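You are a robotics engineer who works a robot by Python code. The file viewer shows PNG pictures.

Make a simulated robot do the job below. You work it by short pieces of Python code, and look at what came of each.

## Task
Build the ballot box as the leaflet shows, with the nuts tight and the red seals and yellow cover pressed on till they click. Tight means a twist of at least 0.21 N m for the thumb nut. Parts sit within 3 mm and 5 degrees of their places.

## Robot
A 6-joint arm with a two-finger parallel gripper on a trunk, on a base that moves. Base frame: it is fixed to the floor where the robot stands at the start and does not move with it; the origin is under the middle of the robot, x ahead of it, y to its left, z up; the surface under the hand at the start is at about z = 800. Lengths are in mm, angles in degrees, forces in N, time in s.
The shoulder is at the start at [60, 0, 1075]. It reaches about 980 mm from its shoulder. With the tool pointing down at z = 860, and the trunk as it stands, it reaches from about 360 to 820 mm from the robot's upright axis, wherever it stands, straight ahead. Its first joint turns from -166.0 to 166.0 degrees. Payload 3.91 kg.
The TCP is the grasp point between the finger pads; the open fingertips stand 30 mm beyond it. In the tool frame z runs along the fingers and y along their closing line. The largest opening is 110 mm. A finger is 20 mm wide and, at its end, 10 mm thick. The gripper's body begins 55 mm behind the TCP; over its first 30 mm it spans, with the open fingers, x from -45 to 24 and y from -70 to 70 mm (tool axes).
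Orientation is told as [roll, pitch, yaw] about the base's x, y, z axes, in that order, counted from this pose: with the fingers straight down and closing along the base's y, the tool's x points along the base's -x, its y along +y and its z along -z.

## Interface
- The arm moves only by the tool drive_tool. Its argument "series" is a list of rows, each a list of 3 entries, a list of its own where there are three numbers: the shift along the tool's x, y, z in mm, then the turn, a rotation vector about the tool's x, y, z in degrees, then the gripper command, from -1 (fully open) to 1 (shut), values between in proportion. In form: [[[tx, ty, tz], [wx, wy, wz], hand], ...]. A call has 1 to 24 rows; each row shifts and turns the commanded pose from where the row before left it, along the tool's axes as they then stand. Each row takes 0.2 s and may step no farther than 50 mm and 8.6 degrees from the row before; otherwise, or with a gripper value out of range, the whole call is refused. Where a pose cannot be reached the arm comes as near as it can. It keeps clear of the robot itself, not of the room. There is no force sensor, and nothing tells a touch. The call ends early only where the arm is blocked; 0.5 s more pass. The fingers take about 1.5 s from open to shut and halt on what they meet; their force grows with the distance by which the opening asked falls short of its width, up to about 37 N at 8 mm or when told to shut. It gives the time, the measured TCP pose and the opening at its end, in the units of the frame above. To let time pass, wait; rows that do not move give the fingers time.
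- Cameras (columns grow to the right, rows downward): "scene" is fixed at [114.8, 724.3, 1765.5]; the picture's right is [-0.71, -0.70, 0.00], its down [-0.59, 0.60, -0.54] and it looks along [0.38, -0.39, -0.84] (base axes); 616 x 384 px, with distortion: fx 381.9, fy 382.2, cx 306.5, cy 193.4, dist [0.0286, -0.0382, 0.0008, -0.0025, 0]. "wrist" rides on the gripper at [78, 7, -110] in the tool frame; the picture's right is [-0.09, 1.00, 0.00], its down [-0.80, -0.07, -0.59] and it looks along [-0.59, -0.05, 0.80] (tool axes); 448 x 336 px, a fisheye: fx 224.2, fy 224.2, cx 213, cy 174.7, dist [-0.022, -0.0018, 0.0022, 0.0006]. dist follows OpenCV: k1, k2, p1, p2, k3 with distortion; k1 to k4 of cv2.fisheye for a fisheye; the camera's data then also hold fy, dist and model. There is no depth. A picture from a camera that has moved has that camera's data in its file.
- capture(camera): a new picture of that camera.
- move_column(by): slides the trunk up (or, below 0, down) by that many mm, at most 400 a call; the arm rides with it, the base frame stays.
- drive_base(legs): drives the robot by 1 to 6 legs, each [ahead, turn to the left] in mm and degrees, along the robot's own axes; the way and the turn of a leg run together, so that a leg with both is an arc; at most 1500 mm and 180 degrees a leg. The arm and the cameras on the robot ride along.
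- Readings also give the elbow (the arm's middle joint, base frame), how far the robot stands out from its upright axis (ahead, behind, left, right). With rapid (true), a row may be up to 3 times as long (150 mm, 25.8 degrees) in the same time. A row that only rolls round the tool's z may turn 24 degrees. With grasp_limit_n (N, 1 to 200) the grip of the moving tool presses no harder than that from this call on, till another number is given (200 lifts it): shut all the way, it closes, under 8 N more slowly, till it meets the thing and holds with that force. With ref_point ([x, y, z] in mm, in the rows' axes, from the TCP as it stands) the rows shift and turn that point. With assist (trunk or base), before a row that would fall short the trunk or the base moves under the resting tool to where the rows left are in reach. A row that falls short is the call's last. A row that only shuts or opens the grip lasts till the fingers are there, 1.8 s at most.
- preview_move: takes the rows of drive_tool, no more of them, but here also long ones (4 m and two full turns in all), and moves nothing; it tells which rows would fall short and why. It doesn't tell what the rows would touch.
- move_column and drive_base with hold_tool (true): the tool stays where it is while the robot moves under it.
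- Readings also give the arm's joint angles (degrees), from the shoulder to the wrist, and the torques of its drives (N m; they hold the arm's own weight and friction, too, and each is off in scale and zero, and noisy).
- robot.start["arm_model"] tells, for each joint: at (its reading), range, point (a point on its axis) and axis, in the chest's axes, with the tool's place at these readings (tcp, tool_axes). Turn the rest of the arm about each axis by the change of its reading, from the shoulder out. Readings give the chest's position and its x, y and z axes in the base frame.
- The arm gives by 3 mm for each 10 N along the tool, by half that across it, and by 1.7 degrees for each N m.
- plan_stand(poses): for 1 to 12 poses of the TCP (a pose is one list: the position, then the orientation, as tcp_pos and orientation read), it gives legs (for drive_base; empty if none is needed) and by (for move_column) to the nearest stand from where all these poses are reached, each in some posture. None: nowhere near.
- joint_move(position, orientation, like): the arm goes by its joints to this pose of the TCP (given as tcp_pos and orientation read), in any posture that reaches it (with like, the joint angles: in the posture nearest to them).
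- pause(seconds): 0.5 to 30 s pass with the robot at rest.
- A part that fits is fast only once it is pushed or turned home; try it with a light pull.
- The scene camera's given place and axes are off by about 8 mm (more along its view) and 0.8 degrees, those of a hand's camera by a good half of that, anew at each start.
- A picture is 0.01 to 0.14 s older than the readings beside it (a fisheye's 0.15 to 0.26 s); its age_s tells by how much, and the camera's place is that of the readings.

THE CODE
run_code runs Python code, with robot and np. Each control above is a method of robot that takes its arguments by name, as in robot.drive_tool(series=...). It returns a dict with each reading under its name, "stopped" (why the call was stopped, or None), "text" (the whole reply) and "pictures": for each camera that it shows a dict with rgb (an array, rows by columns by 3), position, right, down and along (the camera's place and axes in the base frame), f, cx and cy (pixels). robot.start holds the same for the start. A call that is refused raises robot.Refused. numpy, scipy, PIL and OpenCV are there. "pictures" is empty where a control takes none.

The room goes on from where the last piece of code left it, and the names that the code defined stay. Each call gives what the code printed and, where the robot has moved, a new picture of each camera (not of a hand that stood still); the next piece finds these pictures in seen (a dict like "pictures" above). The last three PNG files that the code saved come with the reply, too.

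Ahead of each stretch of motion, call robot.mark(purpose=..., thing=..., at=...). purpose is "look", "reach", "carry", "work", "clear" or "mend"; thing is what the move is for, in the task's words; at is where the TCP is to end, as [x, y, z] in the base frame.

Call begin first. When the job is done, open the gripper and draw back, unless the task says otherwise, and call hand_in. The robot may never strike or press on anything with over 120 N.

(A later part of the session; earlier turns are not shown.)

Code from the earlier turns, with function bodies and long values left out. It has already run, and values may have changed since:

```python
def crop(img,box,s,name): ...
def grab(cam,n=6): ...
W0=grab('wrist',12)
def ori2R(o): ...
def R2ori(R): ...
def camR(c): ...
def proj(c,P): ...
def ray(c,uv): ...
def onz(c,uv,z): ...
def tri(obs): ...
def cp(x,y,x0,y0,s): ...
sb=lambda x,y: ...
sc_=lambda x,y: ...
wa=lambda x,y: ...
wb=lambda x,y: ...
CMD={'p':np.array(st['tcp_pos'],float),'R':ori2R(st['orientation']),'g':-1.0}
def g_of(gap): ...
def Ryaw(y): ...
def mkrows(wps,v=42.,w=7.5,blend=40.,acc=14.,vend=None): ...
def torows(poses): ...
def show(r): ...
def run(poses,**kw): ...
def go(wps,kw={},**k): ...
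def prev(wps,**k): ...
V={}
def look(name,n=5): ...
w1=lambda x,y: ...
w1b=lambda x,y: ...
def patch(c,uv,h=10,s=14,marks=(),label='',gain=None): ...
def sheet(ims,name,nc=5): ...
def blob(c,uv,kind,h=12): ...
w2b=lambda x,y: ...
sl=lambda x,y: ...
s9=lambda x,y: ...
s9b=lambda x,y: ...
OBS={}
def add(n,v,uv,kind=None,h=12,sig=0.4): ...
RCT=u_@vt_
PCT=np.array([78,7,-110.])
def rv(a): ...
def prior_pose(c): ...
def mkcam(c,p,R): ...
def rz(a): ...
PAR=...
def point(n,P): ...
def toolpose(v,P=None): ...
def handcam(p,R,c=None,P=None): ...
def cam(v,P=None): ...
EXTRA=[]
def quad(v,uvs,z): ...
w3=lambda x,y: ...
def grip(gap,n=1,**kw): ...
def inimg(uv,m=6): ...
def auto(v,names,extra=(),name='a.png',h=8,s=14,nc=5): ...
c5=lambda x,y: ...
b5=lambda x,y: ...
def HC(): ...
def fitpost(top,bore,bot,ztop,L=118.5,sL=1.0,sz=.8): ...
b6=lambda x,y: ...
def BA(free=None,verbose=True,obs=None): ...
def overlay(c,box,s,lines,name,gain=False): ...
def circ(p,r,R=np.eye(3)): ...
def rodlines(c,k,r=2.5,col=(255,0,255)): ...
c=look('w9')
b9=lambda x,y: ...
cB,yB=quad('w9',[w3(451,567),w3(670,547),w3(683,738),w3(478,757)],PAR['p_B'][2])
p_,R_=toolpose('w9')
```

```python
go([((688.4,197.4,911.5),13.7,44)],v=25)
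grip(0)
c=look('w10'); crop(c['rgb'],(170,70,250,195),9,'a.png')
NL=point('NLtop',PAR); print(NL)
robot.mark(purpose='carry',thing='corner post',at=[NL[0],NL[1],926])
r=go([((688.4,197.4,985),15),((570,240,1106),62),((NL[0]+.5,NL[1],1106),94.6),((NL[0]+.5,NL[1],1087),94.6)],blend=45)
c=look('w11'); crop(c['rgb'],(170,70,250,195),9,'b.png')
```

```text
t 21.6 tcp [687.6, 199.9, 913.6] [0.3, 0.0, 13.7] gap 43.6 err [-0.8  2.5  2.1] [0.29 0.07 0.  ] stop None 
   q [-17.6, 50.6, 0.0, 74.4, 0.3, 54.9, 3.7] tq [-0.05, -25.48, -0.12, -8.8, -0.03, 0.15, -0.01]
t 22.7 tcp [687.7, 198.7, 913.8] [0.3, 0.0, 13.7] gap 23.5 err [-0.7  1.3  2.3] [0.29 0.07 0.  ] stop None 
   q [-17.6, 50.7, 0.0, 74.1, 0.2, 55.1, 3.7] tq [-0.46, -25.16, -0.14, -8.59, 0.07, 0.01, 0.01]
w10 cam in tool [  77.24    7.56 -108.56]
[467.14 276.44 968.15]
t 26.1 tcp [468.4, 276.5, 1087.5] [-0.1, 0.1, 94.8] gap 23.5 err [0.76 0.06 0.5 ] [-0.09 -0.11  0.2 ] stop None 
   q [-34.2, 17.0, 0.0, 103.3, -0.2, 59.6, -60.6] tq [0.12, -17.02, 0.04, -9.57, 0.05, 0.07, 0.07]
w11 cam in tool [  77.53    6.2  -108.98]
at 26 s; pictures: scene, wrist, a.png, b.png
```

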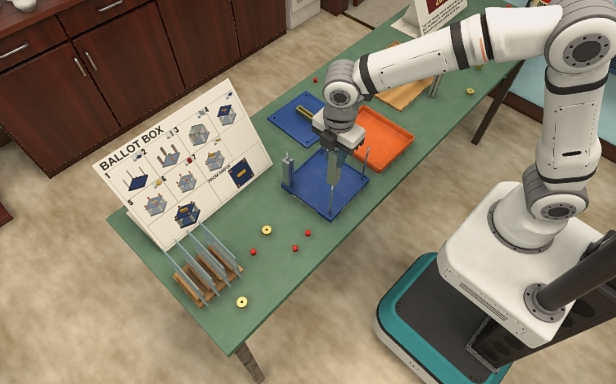

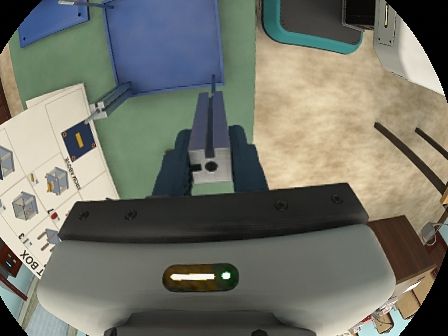

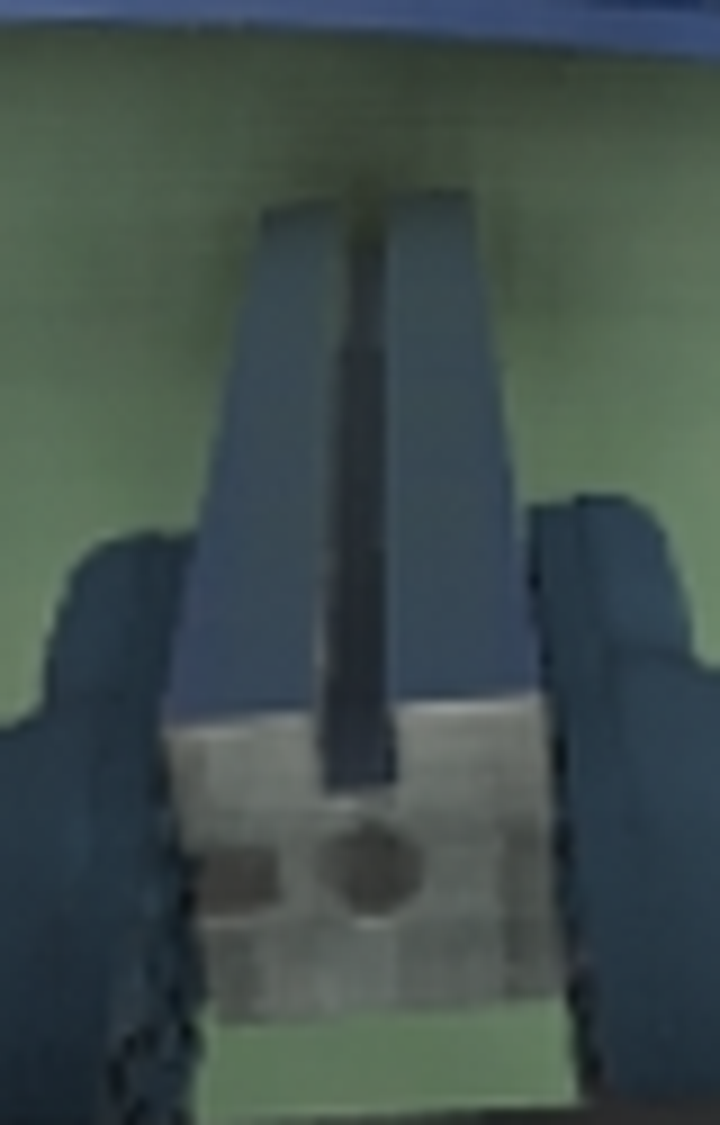

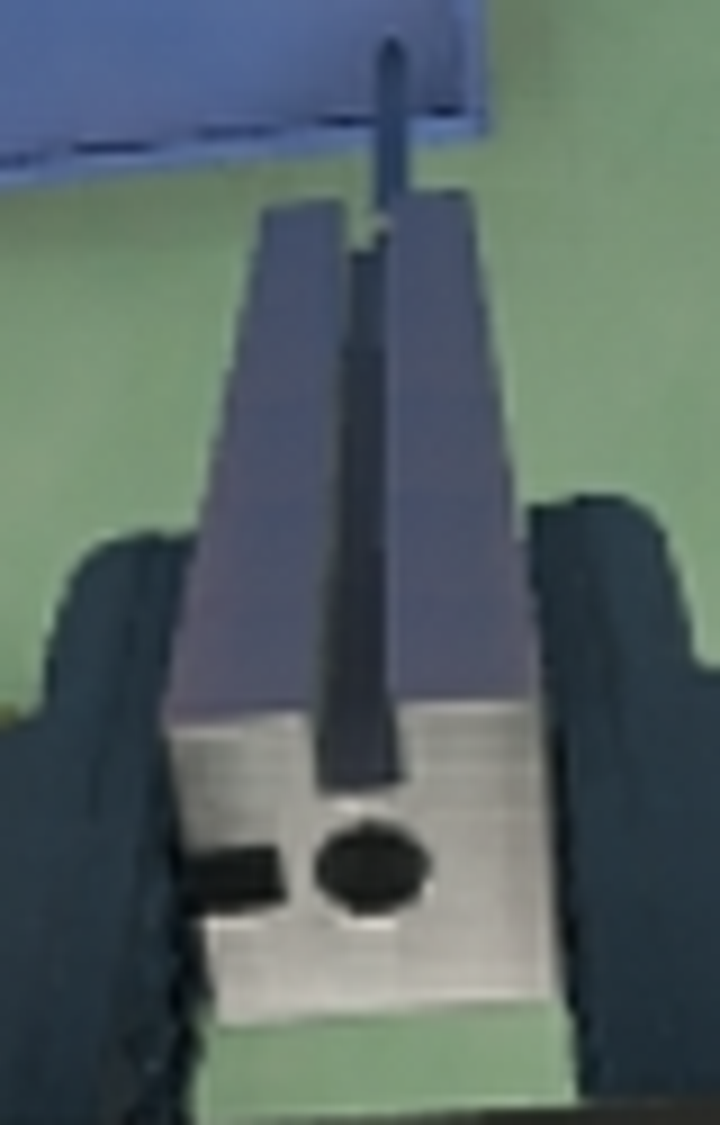

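```python
k9=lambda x,y:cp(x,y,170,70,9)
mouth,px=fitpost([k9(166,718),k9(545,692),k9(562,998),k9(212,1027)],k9(372,868),[k9(263,208),k9(472,190)],-3.3,117.5)
auto('w11',['lidNL','lidFL'],['FLtop','FRtop','FRfoot','NLfoot','leafBR'])
def chk(v,k,name='b.png'):
    p_,R_=toolpose(v); c=cam(v); m=p_+R_@mouth; print('tool',p_,R2ori(R_),'mouth',m,'rod',point(k+'top',PAR),'d',point(k+'top',PAR)-m)
    overlay(V[v] and c,(191,68,231,108),24,rodlines(c,k)+[(circ(m,3.4),(255,255,0)),([m+R_@np.array(q) for q in [(12,-12,-30),(12,-12,0),(12,12,0),(12,12,-30)]],(255,255,0))],name,True)
    return point(k+'top',PAR)-m
chk('w11','NL')
```

```text
post [  1.18   0.08  -3.44   0.06   0.22   0.25 117.7 ] res [-0.5   0.66  0.25  0.09  0.13  0.03  0.34 -0.4  -0.04 -0.1  -0.04  0.04  0.05 -0.01] 
 mouth [  1.64  -0.05 114.26]
tool [ 468.49  276.64 1086.98] [-0.11  0.08 94.73] mouth [468.91 274.86 972.72] rod [467.14 276.44 968.15] d [-1.77  1.58 -4.57]
at 26 s; pictures: a.png, b.png
```

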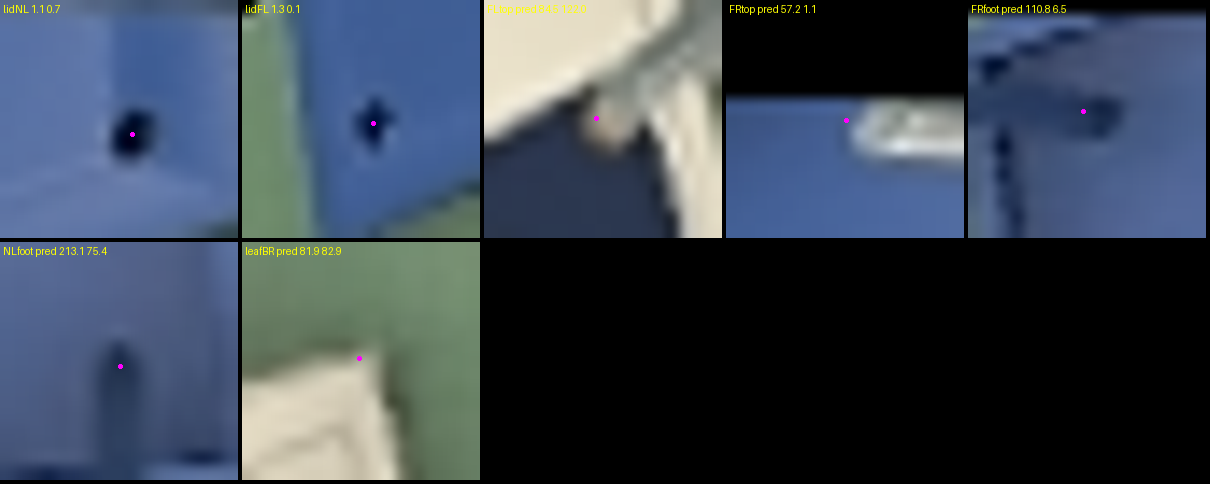

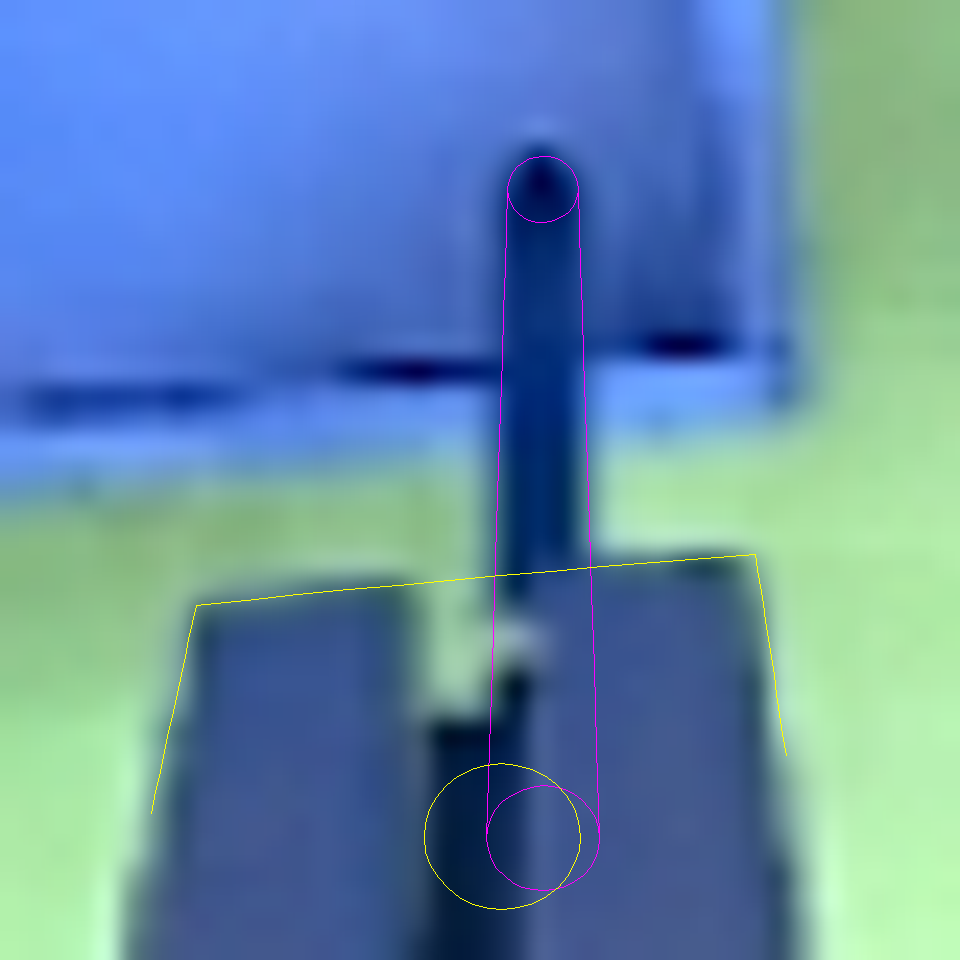

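```python
def addoff(v,d,sig=.4):
    for n,o in d.items(): add(n,v,proj(cam(v),point(n,PAR))[0]+o,sig=sig)
addoff('w11',{'FLtop':(.8,.6),'FRtop':(1.5,.9),'FRfoot':(1.3,.4),'NLfoot':(-.1,-.2),'leafBR':(1.3,-.6)})
BA(verbose=['he','base','v_w11','lid'])
mouth,px=fitpost([k9(166,718),k9(545,692),k9(562,998),k9(212,1027)],k9(372,868),[k9(263,208),k9(472,190)],-3.3,117.5)
d=chk('w11','NL')
```

```text
cost 47.099432287183106 333
he [-3.37  1.22 -1.92 -0.03  0.05  0.41] +- [0.47 0.26 1.78 0.06 0.07 0.12]
base [553.06 203.17   4.51  80.    80.03 812.44 968.05] +- [0.4  0.31 0.11 0.11 0.11 1.92 1.82]
lid [794.88  43.58   0.91 803.49] +- [0.71 0.62 0.14 1.93]
v_w11 [ 0.04 -0.33  0.83 -0.04 -0.14 -0.03] +- [0.49 0.53 0.62 0.09 0.09 0.12]
{('FRfoot', 'S0'): [-0.3, 0.8], ('NLfoot', 'w11'): [0.7, 0.7]}
post [  1.36   0.11  -3.46   0.08   0.27   0.27 117.7 ] res [-0.5   0.67  0.24  0.08  0.13  0.02  0.36 -0.4  -0.04 -0.1  -0.03  0.05  0.05 -0.01] 
 mouth [  1.92  -0.06 114.24]
tool [ 468.53  276.3  1087.81] [-0.24  0.13 94.71] mouth [469.26 274.18 973.57] rod [467.01 276.66 968.05] d [-2.25  2.48 -5.53]
at 26 s; pictures: b.png
```

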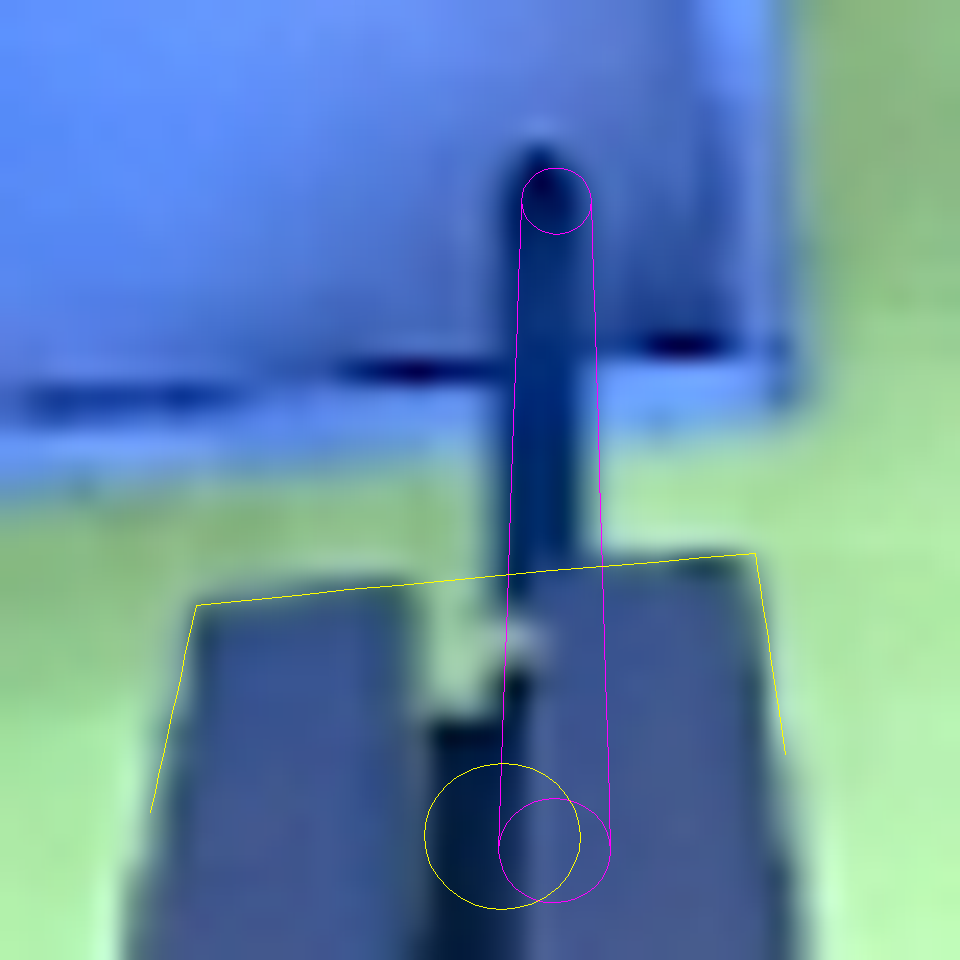

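```python
PAR['intr']=np.zeros(4)
def handcam(p,R,c=None,P=None):
    P=P or PAR; d=mkcam(c or W0,p+R@(PCT+P['he'][:3]),R@rv(P['he'][3:])@RCT); i=P['intr']
    d['f']=d['f']+i[0]; d['fy']=d['fy']+i[0]; d['cx']=d['cx']+i[1]; d['cy']=d['cy']+i[2]; d['dist']=d['dist']+np.array([i[3]/100,0,0,0]); return d
EXTRA.append(lambda P:P['intr']/[1.5,1.5,1.5,.5])
OBS[('NLfoot','w11')]=(OBS[('NLfoot','w11')][0],.2)
BA(verbose=['he','base','v_w11','lid','intr','fing','v_w5','v_w6','v_w9','v_w1','v_w0','v_w2','v_w3'])
mouth,px=fitpost([k9(166,718),k9(545,692),k9(562,998),k9(212,1027)],k9(372,868),[k9(263,208),k9(472,190)],-3.3,117.5)
d=chk('w11','NL')
```

```text
cost 48.253183337670876 337
he [-3.33  1.25 -2.01 -0.1   0.09  0.34] +- [0.51 0.26 1.8  0.18 0.15 0.16]
base [553.22 203.07   4.55  79.99  80.03 812.51 968.13] +- [0.39 0.31 0.11 0.11 0.11 1.95 1.83]
lid [795.13  43.66   0.94 803.62] +- [0.72 0.63 0.14 2.05]
fing [10.53  0.52 30.58] +- [0.66 0.32 1.44]
v_w0 [ 0.56  0.21  0.11 -0.02 -0.01  0.03] +- [0.56 0.49 0.5  0.07 0.08 0.09]
v_w1 [-0.02  0.58 -0.36  0.01 -0.05  0.05] +- [0.38 0.41 0.42 0.07 0.08 0.1 ]
v_w2 [ 0.21 -0.21 -0.17  0.05  0.03 -0.15] +- [0.4  0.43 0.48 0.09 0.08 0.1 ]
v_w3 [ 0.34 -0.63 -1.27  0.02  0.09  0.09] +- [0.38 0.45 0.53 0.09 0.09 0.11]
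v_w5 [-0.57  0.48  0.1   0.11 -0.   -0.4 ] +- [0.42 0.42 0.38 0.07 0.07 0.09]
v_w6 [-0.33  0.45  0.01  0.05 -0.03  0.09] +- [0.41 0.43 0.39 0.07 0.07 0.09]
v_w9 [ 0.13 -0.61 -0.06  0.09  0.06 -0.01] +- [0.35 0.38 0.38 0.07 0.07 0.09]
v_w11 [-0.12 -0.26  1.24 -0.01 -0.08 -0.05] +- [0.48 0.51 0.67 0.08 0.09 0.12]
intr [ 0.33  0.36 -0.3  -0.23] +- [0.49 0.81 0.57 0.13]
{('FRfoot', 'S0'): [-0.3, 0.8], ('FLtop', 'w11'): [0.0, -0.7]}
post [  1.24   0.13  -3.45   0.1    0.23   0.26 117.7 ] res [-0.5   0.67  0.24  0.08  0.13  0.02  0.35 -0.39 -0.04 -0.1  -0.04  0.04  0.06 -0.01] 
 mouth [  1.71  -0.08 114.25]
tool [ 468.37  276.38 1088.22] [-0.19  0.1  94.68] mouth [468.98 274.52 973.97] rod [467.14 276.51 968.13] d [-1.84  1.99 -5.84]
at 26 s; pictures: b.png
```

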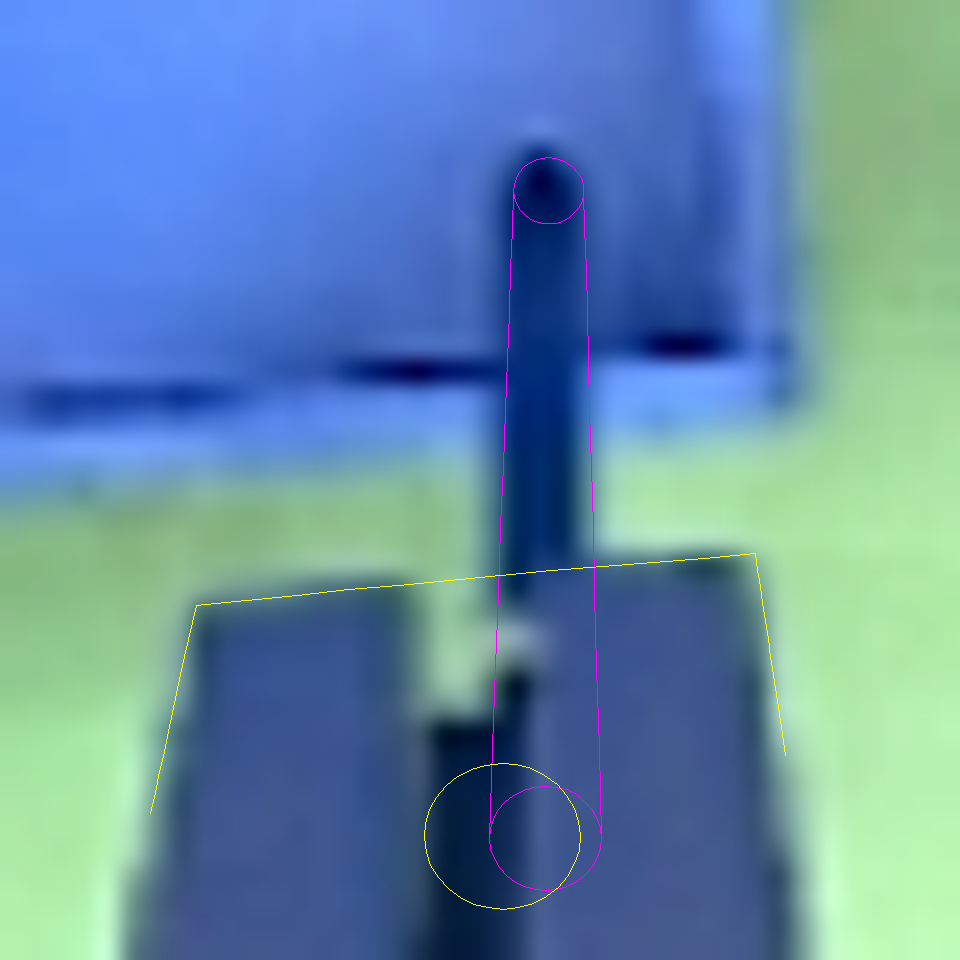

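```python
def ins(d,depth=15,yaw=None):
    p=CMD['p']+np.array([d[0],d[1],0]); R=CMD['R'] if yaw is None else Ryaw(yaw)
    ps=[(p+[0,0,-.5],R,CMD['g'])]+[(p+[0,0,-z],R,CMD['g']) for z in np.arange(2,depth+1,3.5)]
    return run(ps)
ins((-1.7,1.9),16)
c=look('w12',3); crop(c['rgb'],(170,70,250,195),9,'b.png')
```

```text
t 27.9 tcp [464.6, 277.5, 1070.4] [-0.2, -0.2, 94.8] gap 23.5 err [-1.34 -0.84 -0.6 ] [ 0.22 -0.18  0.2 ] stop None 
   q [-34.3, 17.8, 0.0, 105.1, 0.2, 56.8, -60.6] tq [-0.1, -17.17, -0.25, -8.22, 0.13, 0.43, -0.02]
w12 cam in tool [  79.45    5.02 -108.8 ]
at 28 s; pictures: scene, wrist, b.png
```

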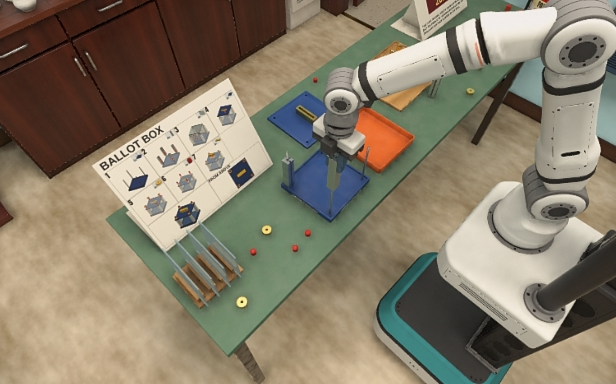

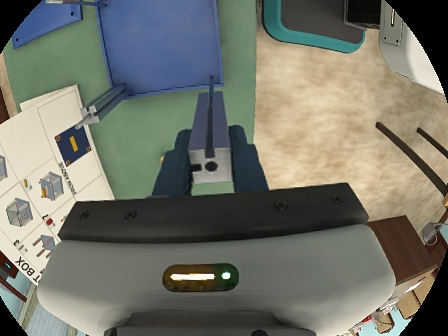

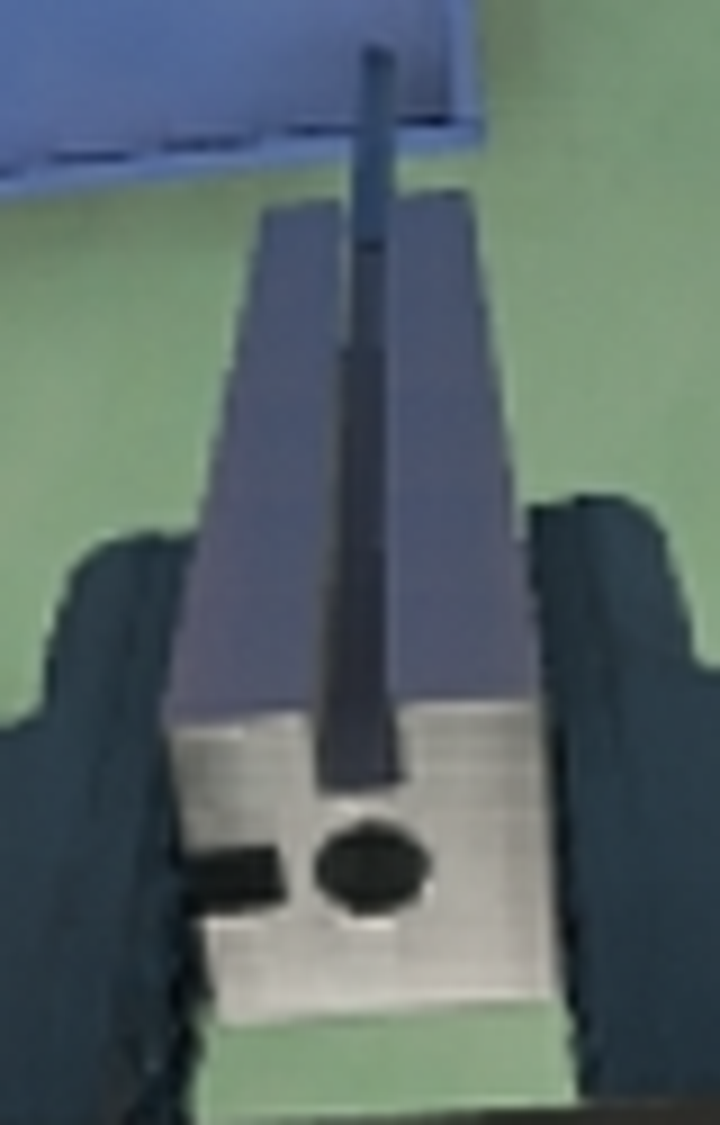

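```python
def slide(zend,dx=0,dy=0):
    x,y=CMD['p'][0]+dx,CMD['p'][1]+dy
    ps=mkrows([((x,y,zend+11),None)],v=22,acc=7)
    return run(ps+[(np.array([x,y,zend+z]),CMD['R'],CMD['g']) for z in (7,3.5,1,0)])
slide(925.3,0.8,-0.2)
c=look('w13',3); crop(c['rgb'],(150,50,290,190),7,'b.png')
cC,yC=quad('w9',[proj(cam('w9'),PAR['p_B']+q)[0] for q in np.eye(3)[[0,1,0,1]]*[[1],[1],[-1],[-1]]],917)
sheet([patch(V[v],proj(cam(v),PAR['p_C'])[0],12,20,[],v) for v in ['w5','w6','w7']],'a.png',3); print([proj(cam(v),PAR['p_C'])[0] for v in ['w5','w6','w7']])
```

```text
t 30.7 tcp [465.8, 278.5, 928.6] [0.0, -0.5, 94.8] gap 23.5 err [-0.94  0.36  3.3 ] [0.5  0.04 0.2 ] stop None 
   q [-34.3, 30.3, 0.0, 111.7, 0.4, 37.7, -60.8] tq [-2.06, -16.57, -0.15, -6.54, 0.48, -0.26, 0.07]
w13 cam in tool [  77.9     6.42 -107.98]
centre [687.25 197.32 917.  ] sides [1.41 1.41 1.41 1.41] ang [ 45. -45.  45. -45.] 8.135714324453147e-13
[array([  7.32, 162.11]), array([  7.41, 163.23]), array([  3.68, 168.21])]
at 31 s; pictures: scene, wrist, b.png, a.png
```

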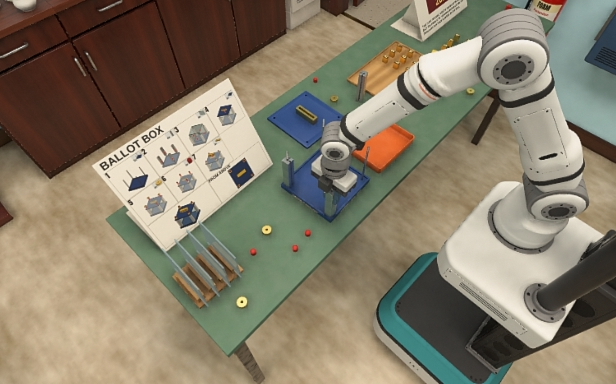

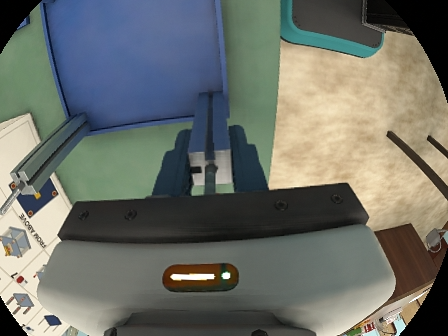

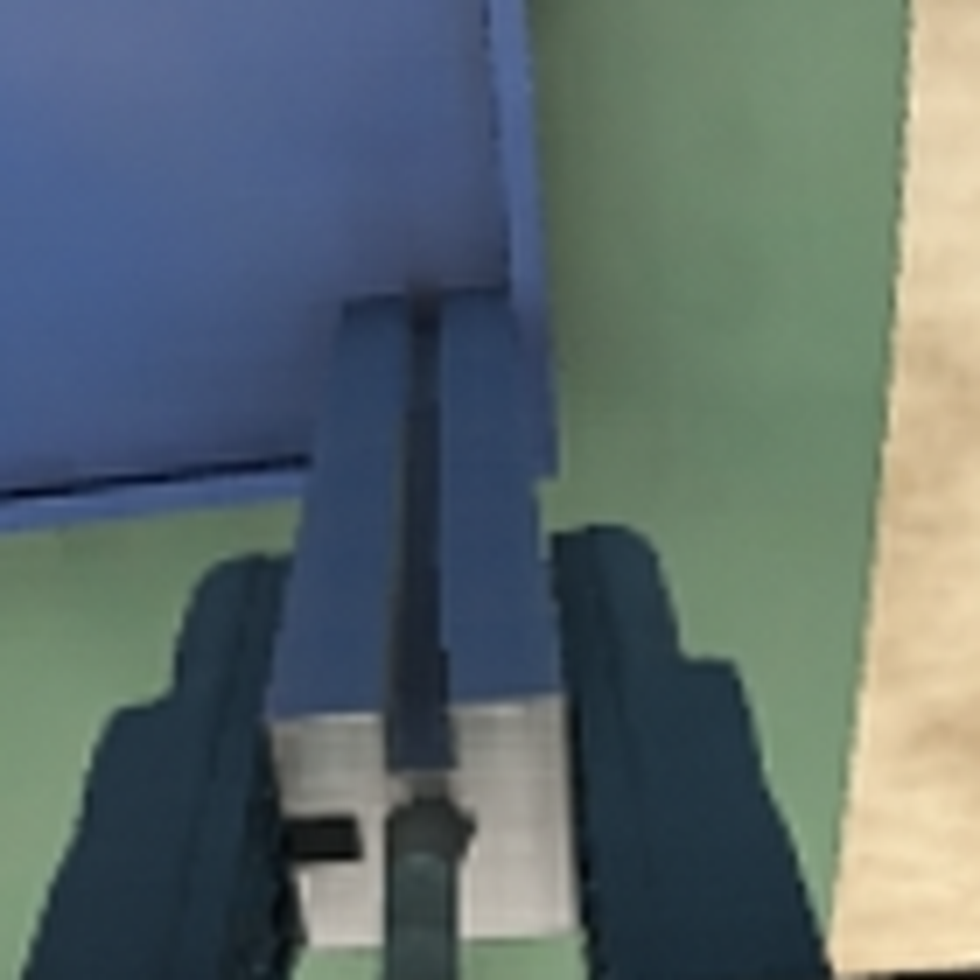

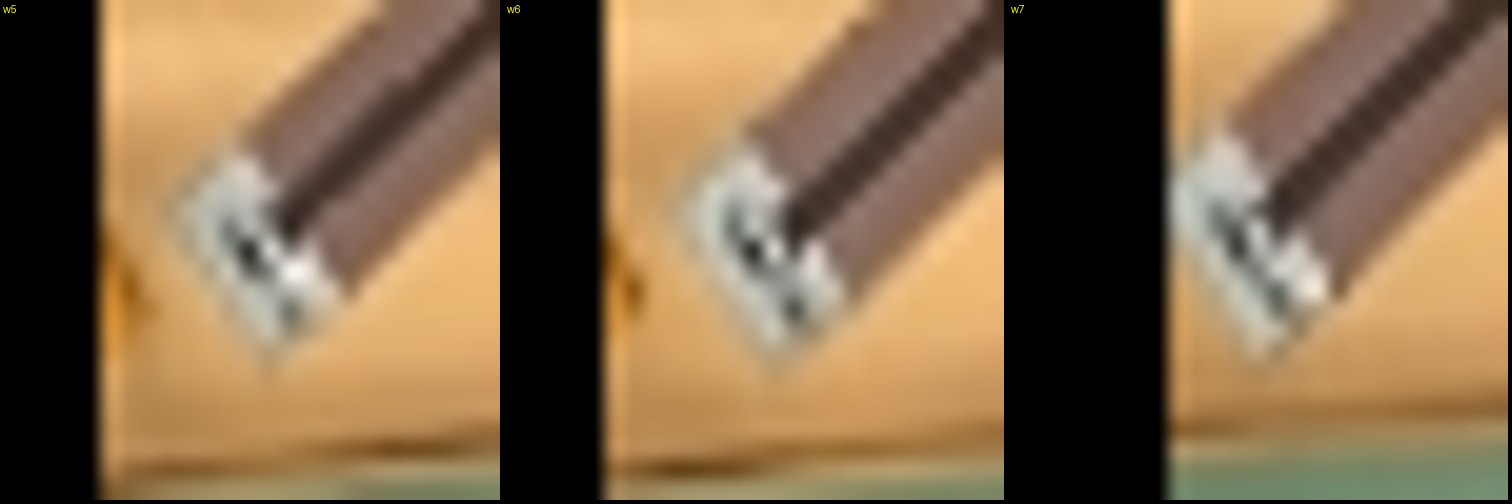

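```python
pc=lambda x,y:cp(x,y,-5,150,20)
cC,yC=quad('w5',[pc(240,143),pc(350,293),pc(268,365),pc(175,205)],916.4)
robot.mark(purpose='clear',thing='corner post',at=[467,278,1015])
grip(46)
robot.mark(purpose='reach',thing='corner post',at=[725,-160,912])
r=go([((466.7,278,1030),94.6,46),((545,150,1045),55,48)],blend=30)
c=look('w14'); crop(c['rgb'],(0,0,448,230),3,'a.png')
```

```text
centre [ 725.22 -160.54  916.4 ] sides [22.52 23.19 27.83 23.54] ang [18.53 23.76 19.   10.72] 18.001284099651954
t 31.5 tcp [466.6, 278.3, 925.6] [0.0, -0.5, 94.7] gap 46.0 err [-0.14  0.16  0.3 ] [0.5  0.04 0.1 ] stop None 
   q [-34.3, 30.5, 0.0, 111.8, 0.5, 37.5, -60.8] tq [0.09, -19.08, -0.07, -6.9, -0.13, 0.12, 0.05]
t 34.2 tcp [546.0, 150.6, 1045.9] [0.0, 0.0, 55.0] gap 47.9 err [1.  0.6 0.9] [ 0.  0. -0.] stop None 
   q [-17.2, 21.8, 0.0, 103.4, 0.0, 54.8, -37.8] tq [-0.48, -17.53, -0.14, -8.47, -0.12, 0.01, 0.08]
w14 cam in tool [  78.52    6.67 -109.2 ]
at 34 s; pictures: scene, wrist, a.png
```

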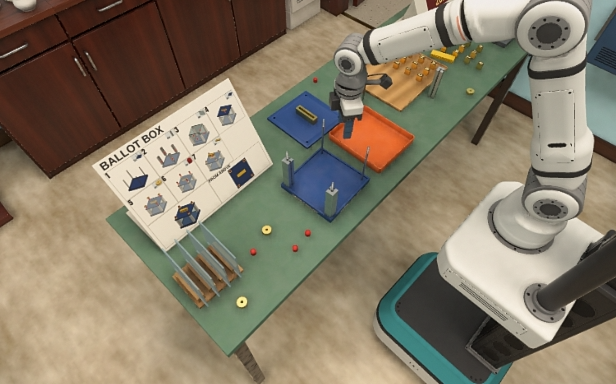

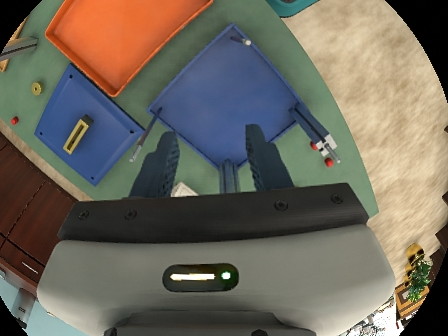

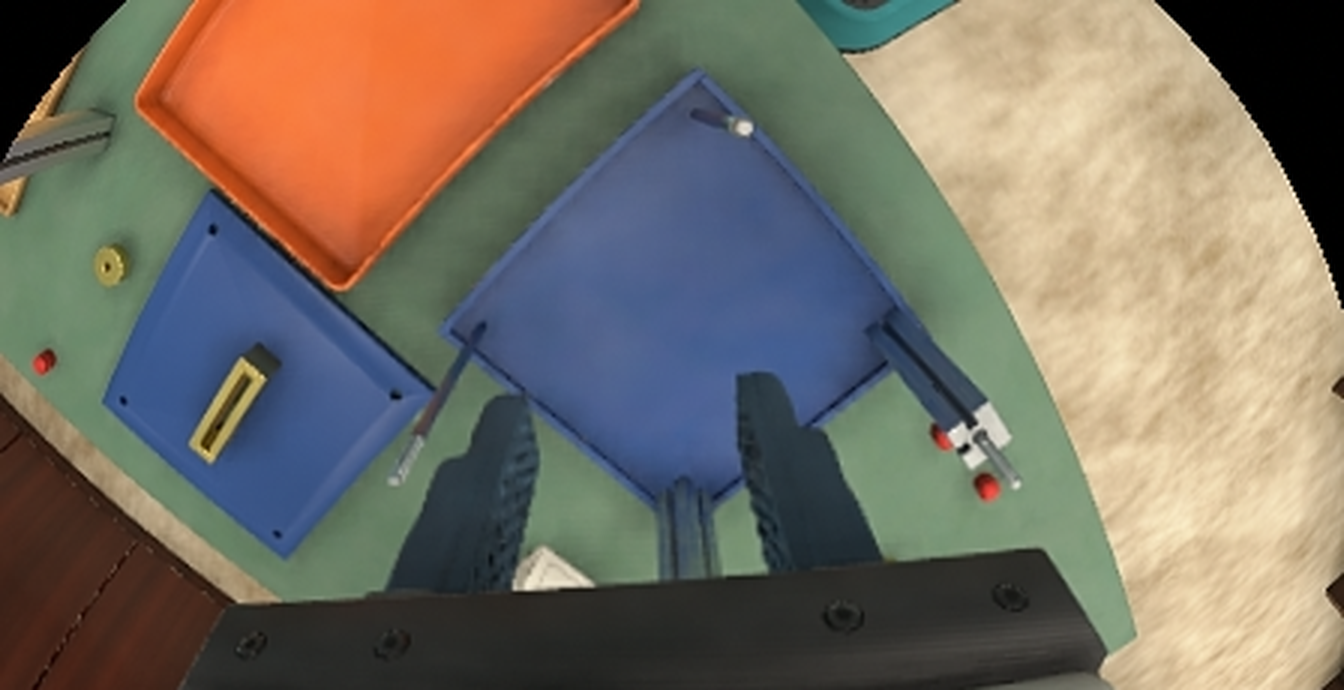

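```python
auto('w14',['seal2','seal4','lidNR','lidFR','lidFL','lidNL'],['NLtop','FRtop','FRfoot','NRtop','NRfoot','nut3','leafBR'])
crop(V['w14']['rgb'],(280,90,350,170),12,'b.png')
r=go([((690,-100,1010),24,48),((725.3,-160.5,990),19,48),((725.3,-160.5,960),19,48)],blend=30)
c=look('w15'); crop(c['rgb'],(130,40,300,210),6,'c.png')
```

```text
t 37.1 tcp [723.0, -159.5, 958.5] [0.3, -0.1, 19.3] gap 47.9 err [-2.3  1.  -1.5] [0.32 0.   0.3 ] stop None 
   q [13.6, 51.4, 0.0, 65.2, 0.3, 63.5, -33.0] tq [0.31, -26.86, -0.14, -9.09, -0.1, -0.01, 0.0]
w15 cam in tool [  74.98    5.28 -108.9 ]
at 37 s; pictures: scene, wrist, a.png, b.png, c.png
```

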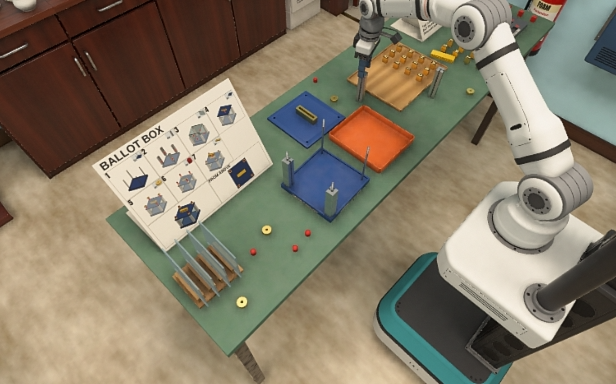

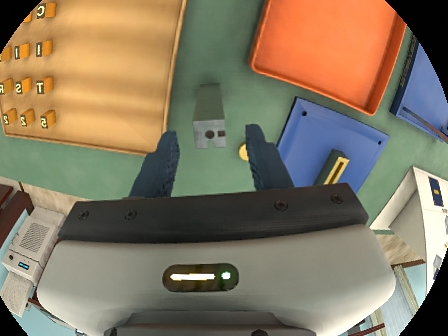

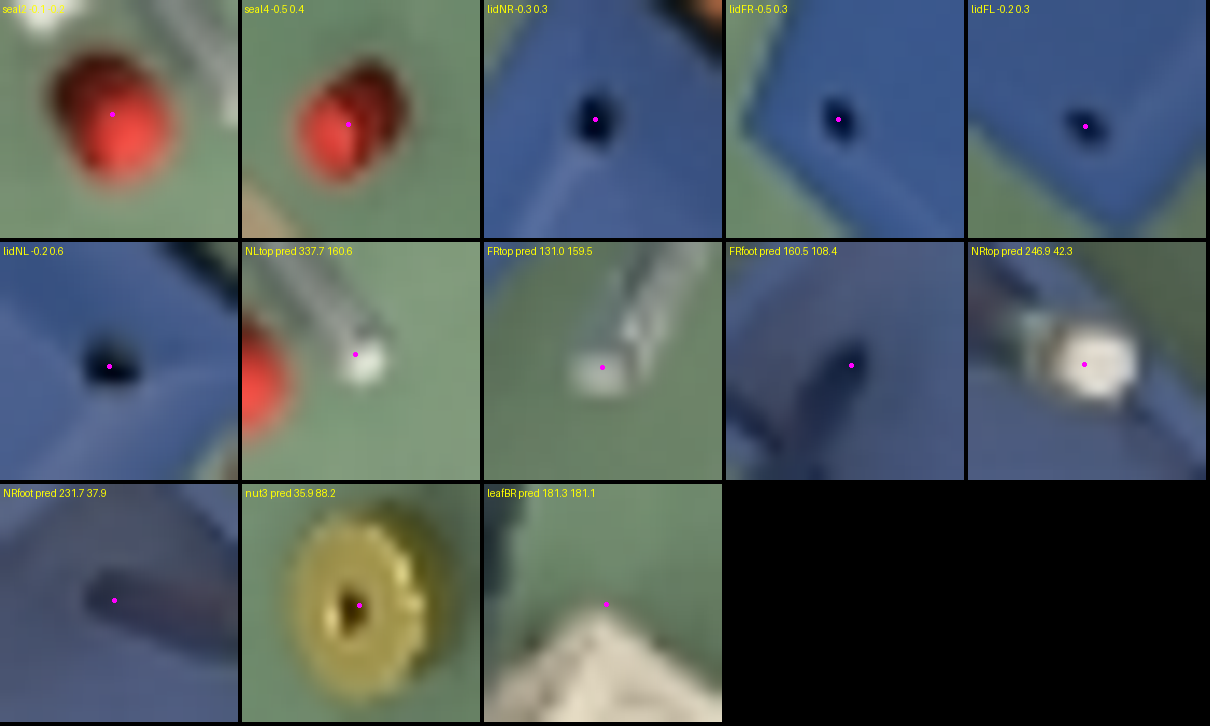

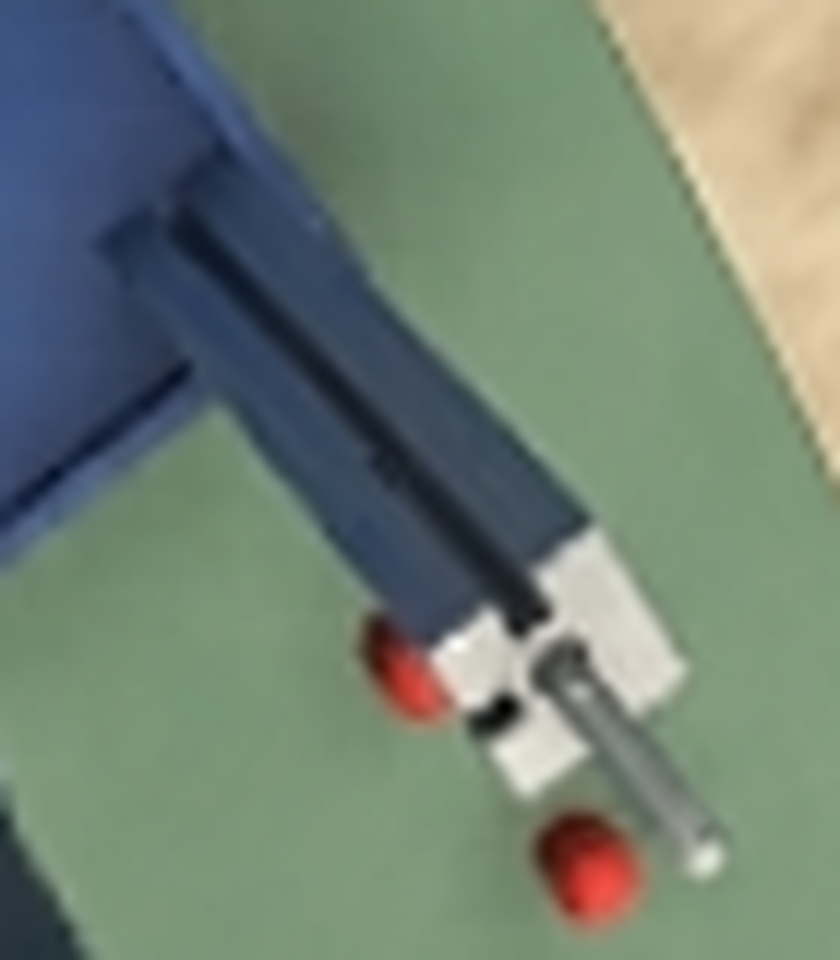

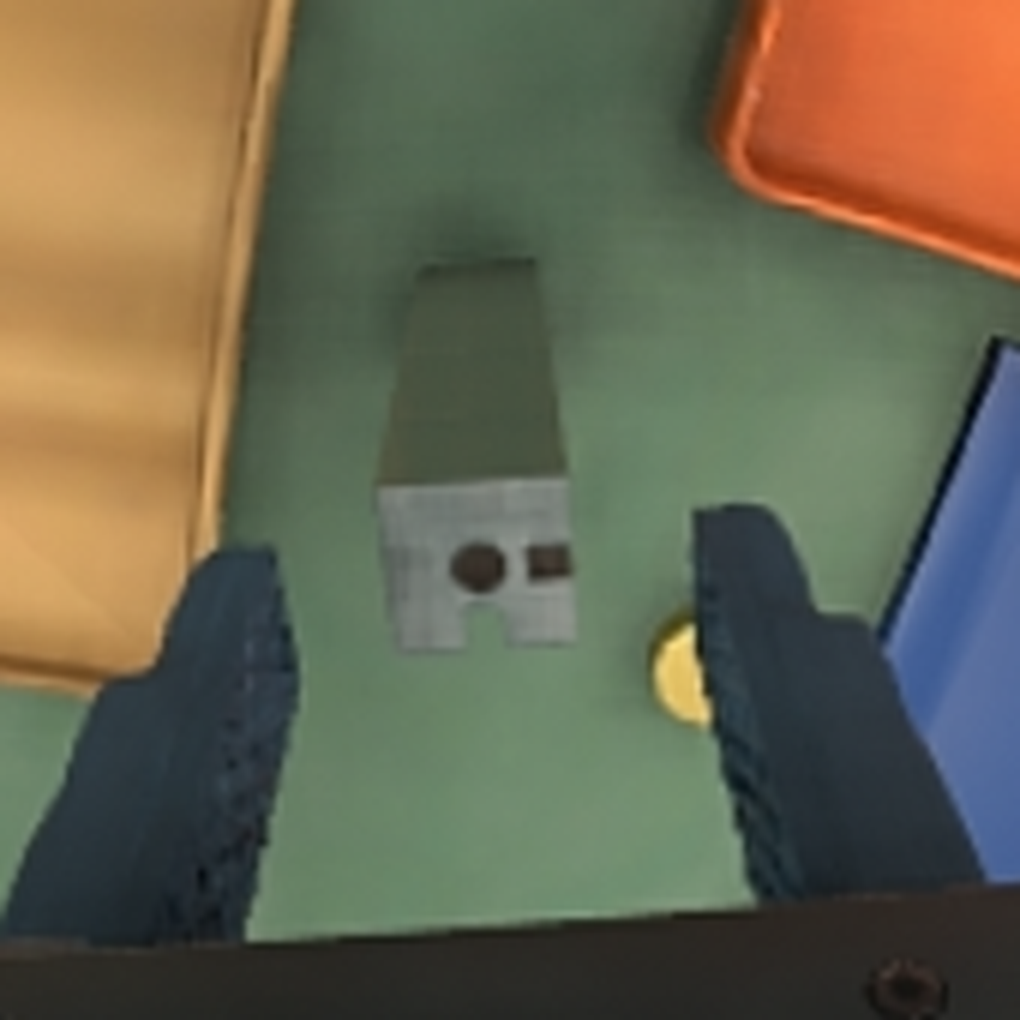

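```python
addoff('w14',{'NLtop':(.5,.55),'FRtop':(-.15,.45),'NRtop':(.95,-.1)},.25); addoff('w14',{'FRfoot':(-.2,.1),'NRfoot':(-.3,-.3),'nut3':(-.7,.2),'leafBR':(-.5,.2)})
c6=lambda x,y:cp(x,y,130,40,6)
add('C','w15',c6(478,567),sig=.25)
for n in ['lidNR','lidNL']: add(n,'w15',proj(cam('w15'),point(n,PAR))[0],'dark',3)
BA(verbose=['he','base','v_w14','v_w15','lid','intr','p_C','p_A'])
b14=lambda x,y:cp(x,y,280,90,12)
quad('w14',[b14(597,525),b14(690,672),b14(525,800),b14(428,655)],PAR['base'][5]+117.6); print(point('NLtop',PAR))
cC,yC=quad('w15',[c6(377,487),c6(569,475),c6(578,643),c6(399,655)],PAR['p_C'][2])
p_,R_=toolpose('w15'); print(p_,R2ori(R_),'C in tool',(PAR['p_C']-p_)@R_, 'delta',PAR['p_C']-p_)
```

```text
cost 55.85623746182409 381
he [-3.19  1.15 -1.83 -0.12  0.07  0.33] +- [0.46 0.24 1.79 0.17 0.14 0.14]
base [553.1  203.17   4.54  79.98  79.97 813.   968.55] +- [0.33 0.27 0.09 0.1  0.1  1.91 1.81]
lid [794.87  44.15   0.93 804.56] +- [0.51 0.48 0.11 1.92]
p_A [533.11 389.75 916.47] +- [0.36 0.42 1.87]
p_C [ 725.51 -161.93  916.43] +- [0.71 0.57 1.89]
intr [ 0.16  0.36 -0.44 -0.24] +- [0.42 0.73 0.5  0.12]
v_w14 [ 0.32 -0.06 -0.75  0.06  0.07  0.02] +- [0.32 0.37 0.37 0.07 0.07 0.08]
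v_w15 [-0.03 -0.45 -0.15 -0.02  0.   -0.11] +- [0.51 0.53 0.55 0.09 0.1  0.15]
{('FRfoot', 'S0'): [-0.3, 0.9], ('NLfoot', 'w2'): [-0.1, 0.6], ('FLtop', 'w11'): [0.0, -0.7]}
centre [466.01 278.52 930.6 ] sides [23.03 23.7  23.64 23.99] ang [4.17 5.39 4.9  3.92] 4.597364991212185
[467.04 276.56 968.55]
centre [ 725.45 -161.6   916.43] sides [24.16 23.65 23.9  23.6 ] ang [17.99 17.23 17.88 17.86] 17.739935548176756
[ 724.87 -160.61  958.46] [ 0.16 -0.04 19.04] C in tool [-0.15 -1.57 42.03] delta [  0.64  -1.31 -42.03]
at 37 s; pictures: none, as the robot has not moved
```

```python
def postlines(k,dz=0,col=(255,255,0),L=117.6):
    f=point(k+'foot',PAR)+[0,0,dz]; R=rz(PAR['base'][2]); cs=[R@np.array(q) for q in [(12,12,0),(12,-12,0),(-12,-12,0),(-12,12,0),(12,12,0)]]
    return [([f+q for q in cs],col),([f+q+[0,0,L] for q in cs],col),(circ(f+[0,0,L],3.4),col)]+[([f+q,f+q+[0,0,L]],col) for q in cs[:4]]
overlay(cam('w14'),(280,90,350,170),14,postlines('NL')+rodlines(cam('w14'),'NL'),'a.png')
overlay(cam('w9'),(280,45,390,120),12,postlines('FL')+rodlines(cam('w9'),'FL'),'b.png')
S2=grab('scene',8); V['S2']=S2
overlay(cam('S2'),(275,140,350,230),12,postlines('FL')+postlines('NL')+rodlines(cam('S2'),'NL'),'c.png')
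```

```text
at 37 s; pictures: a.png, b.png, c.png
```

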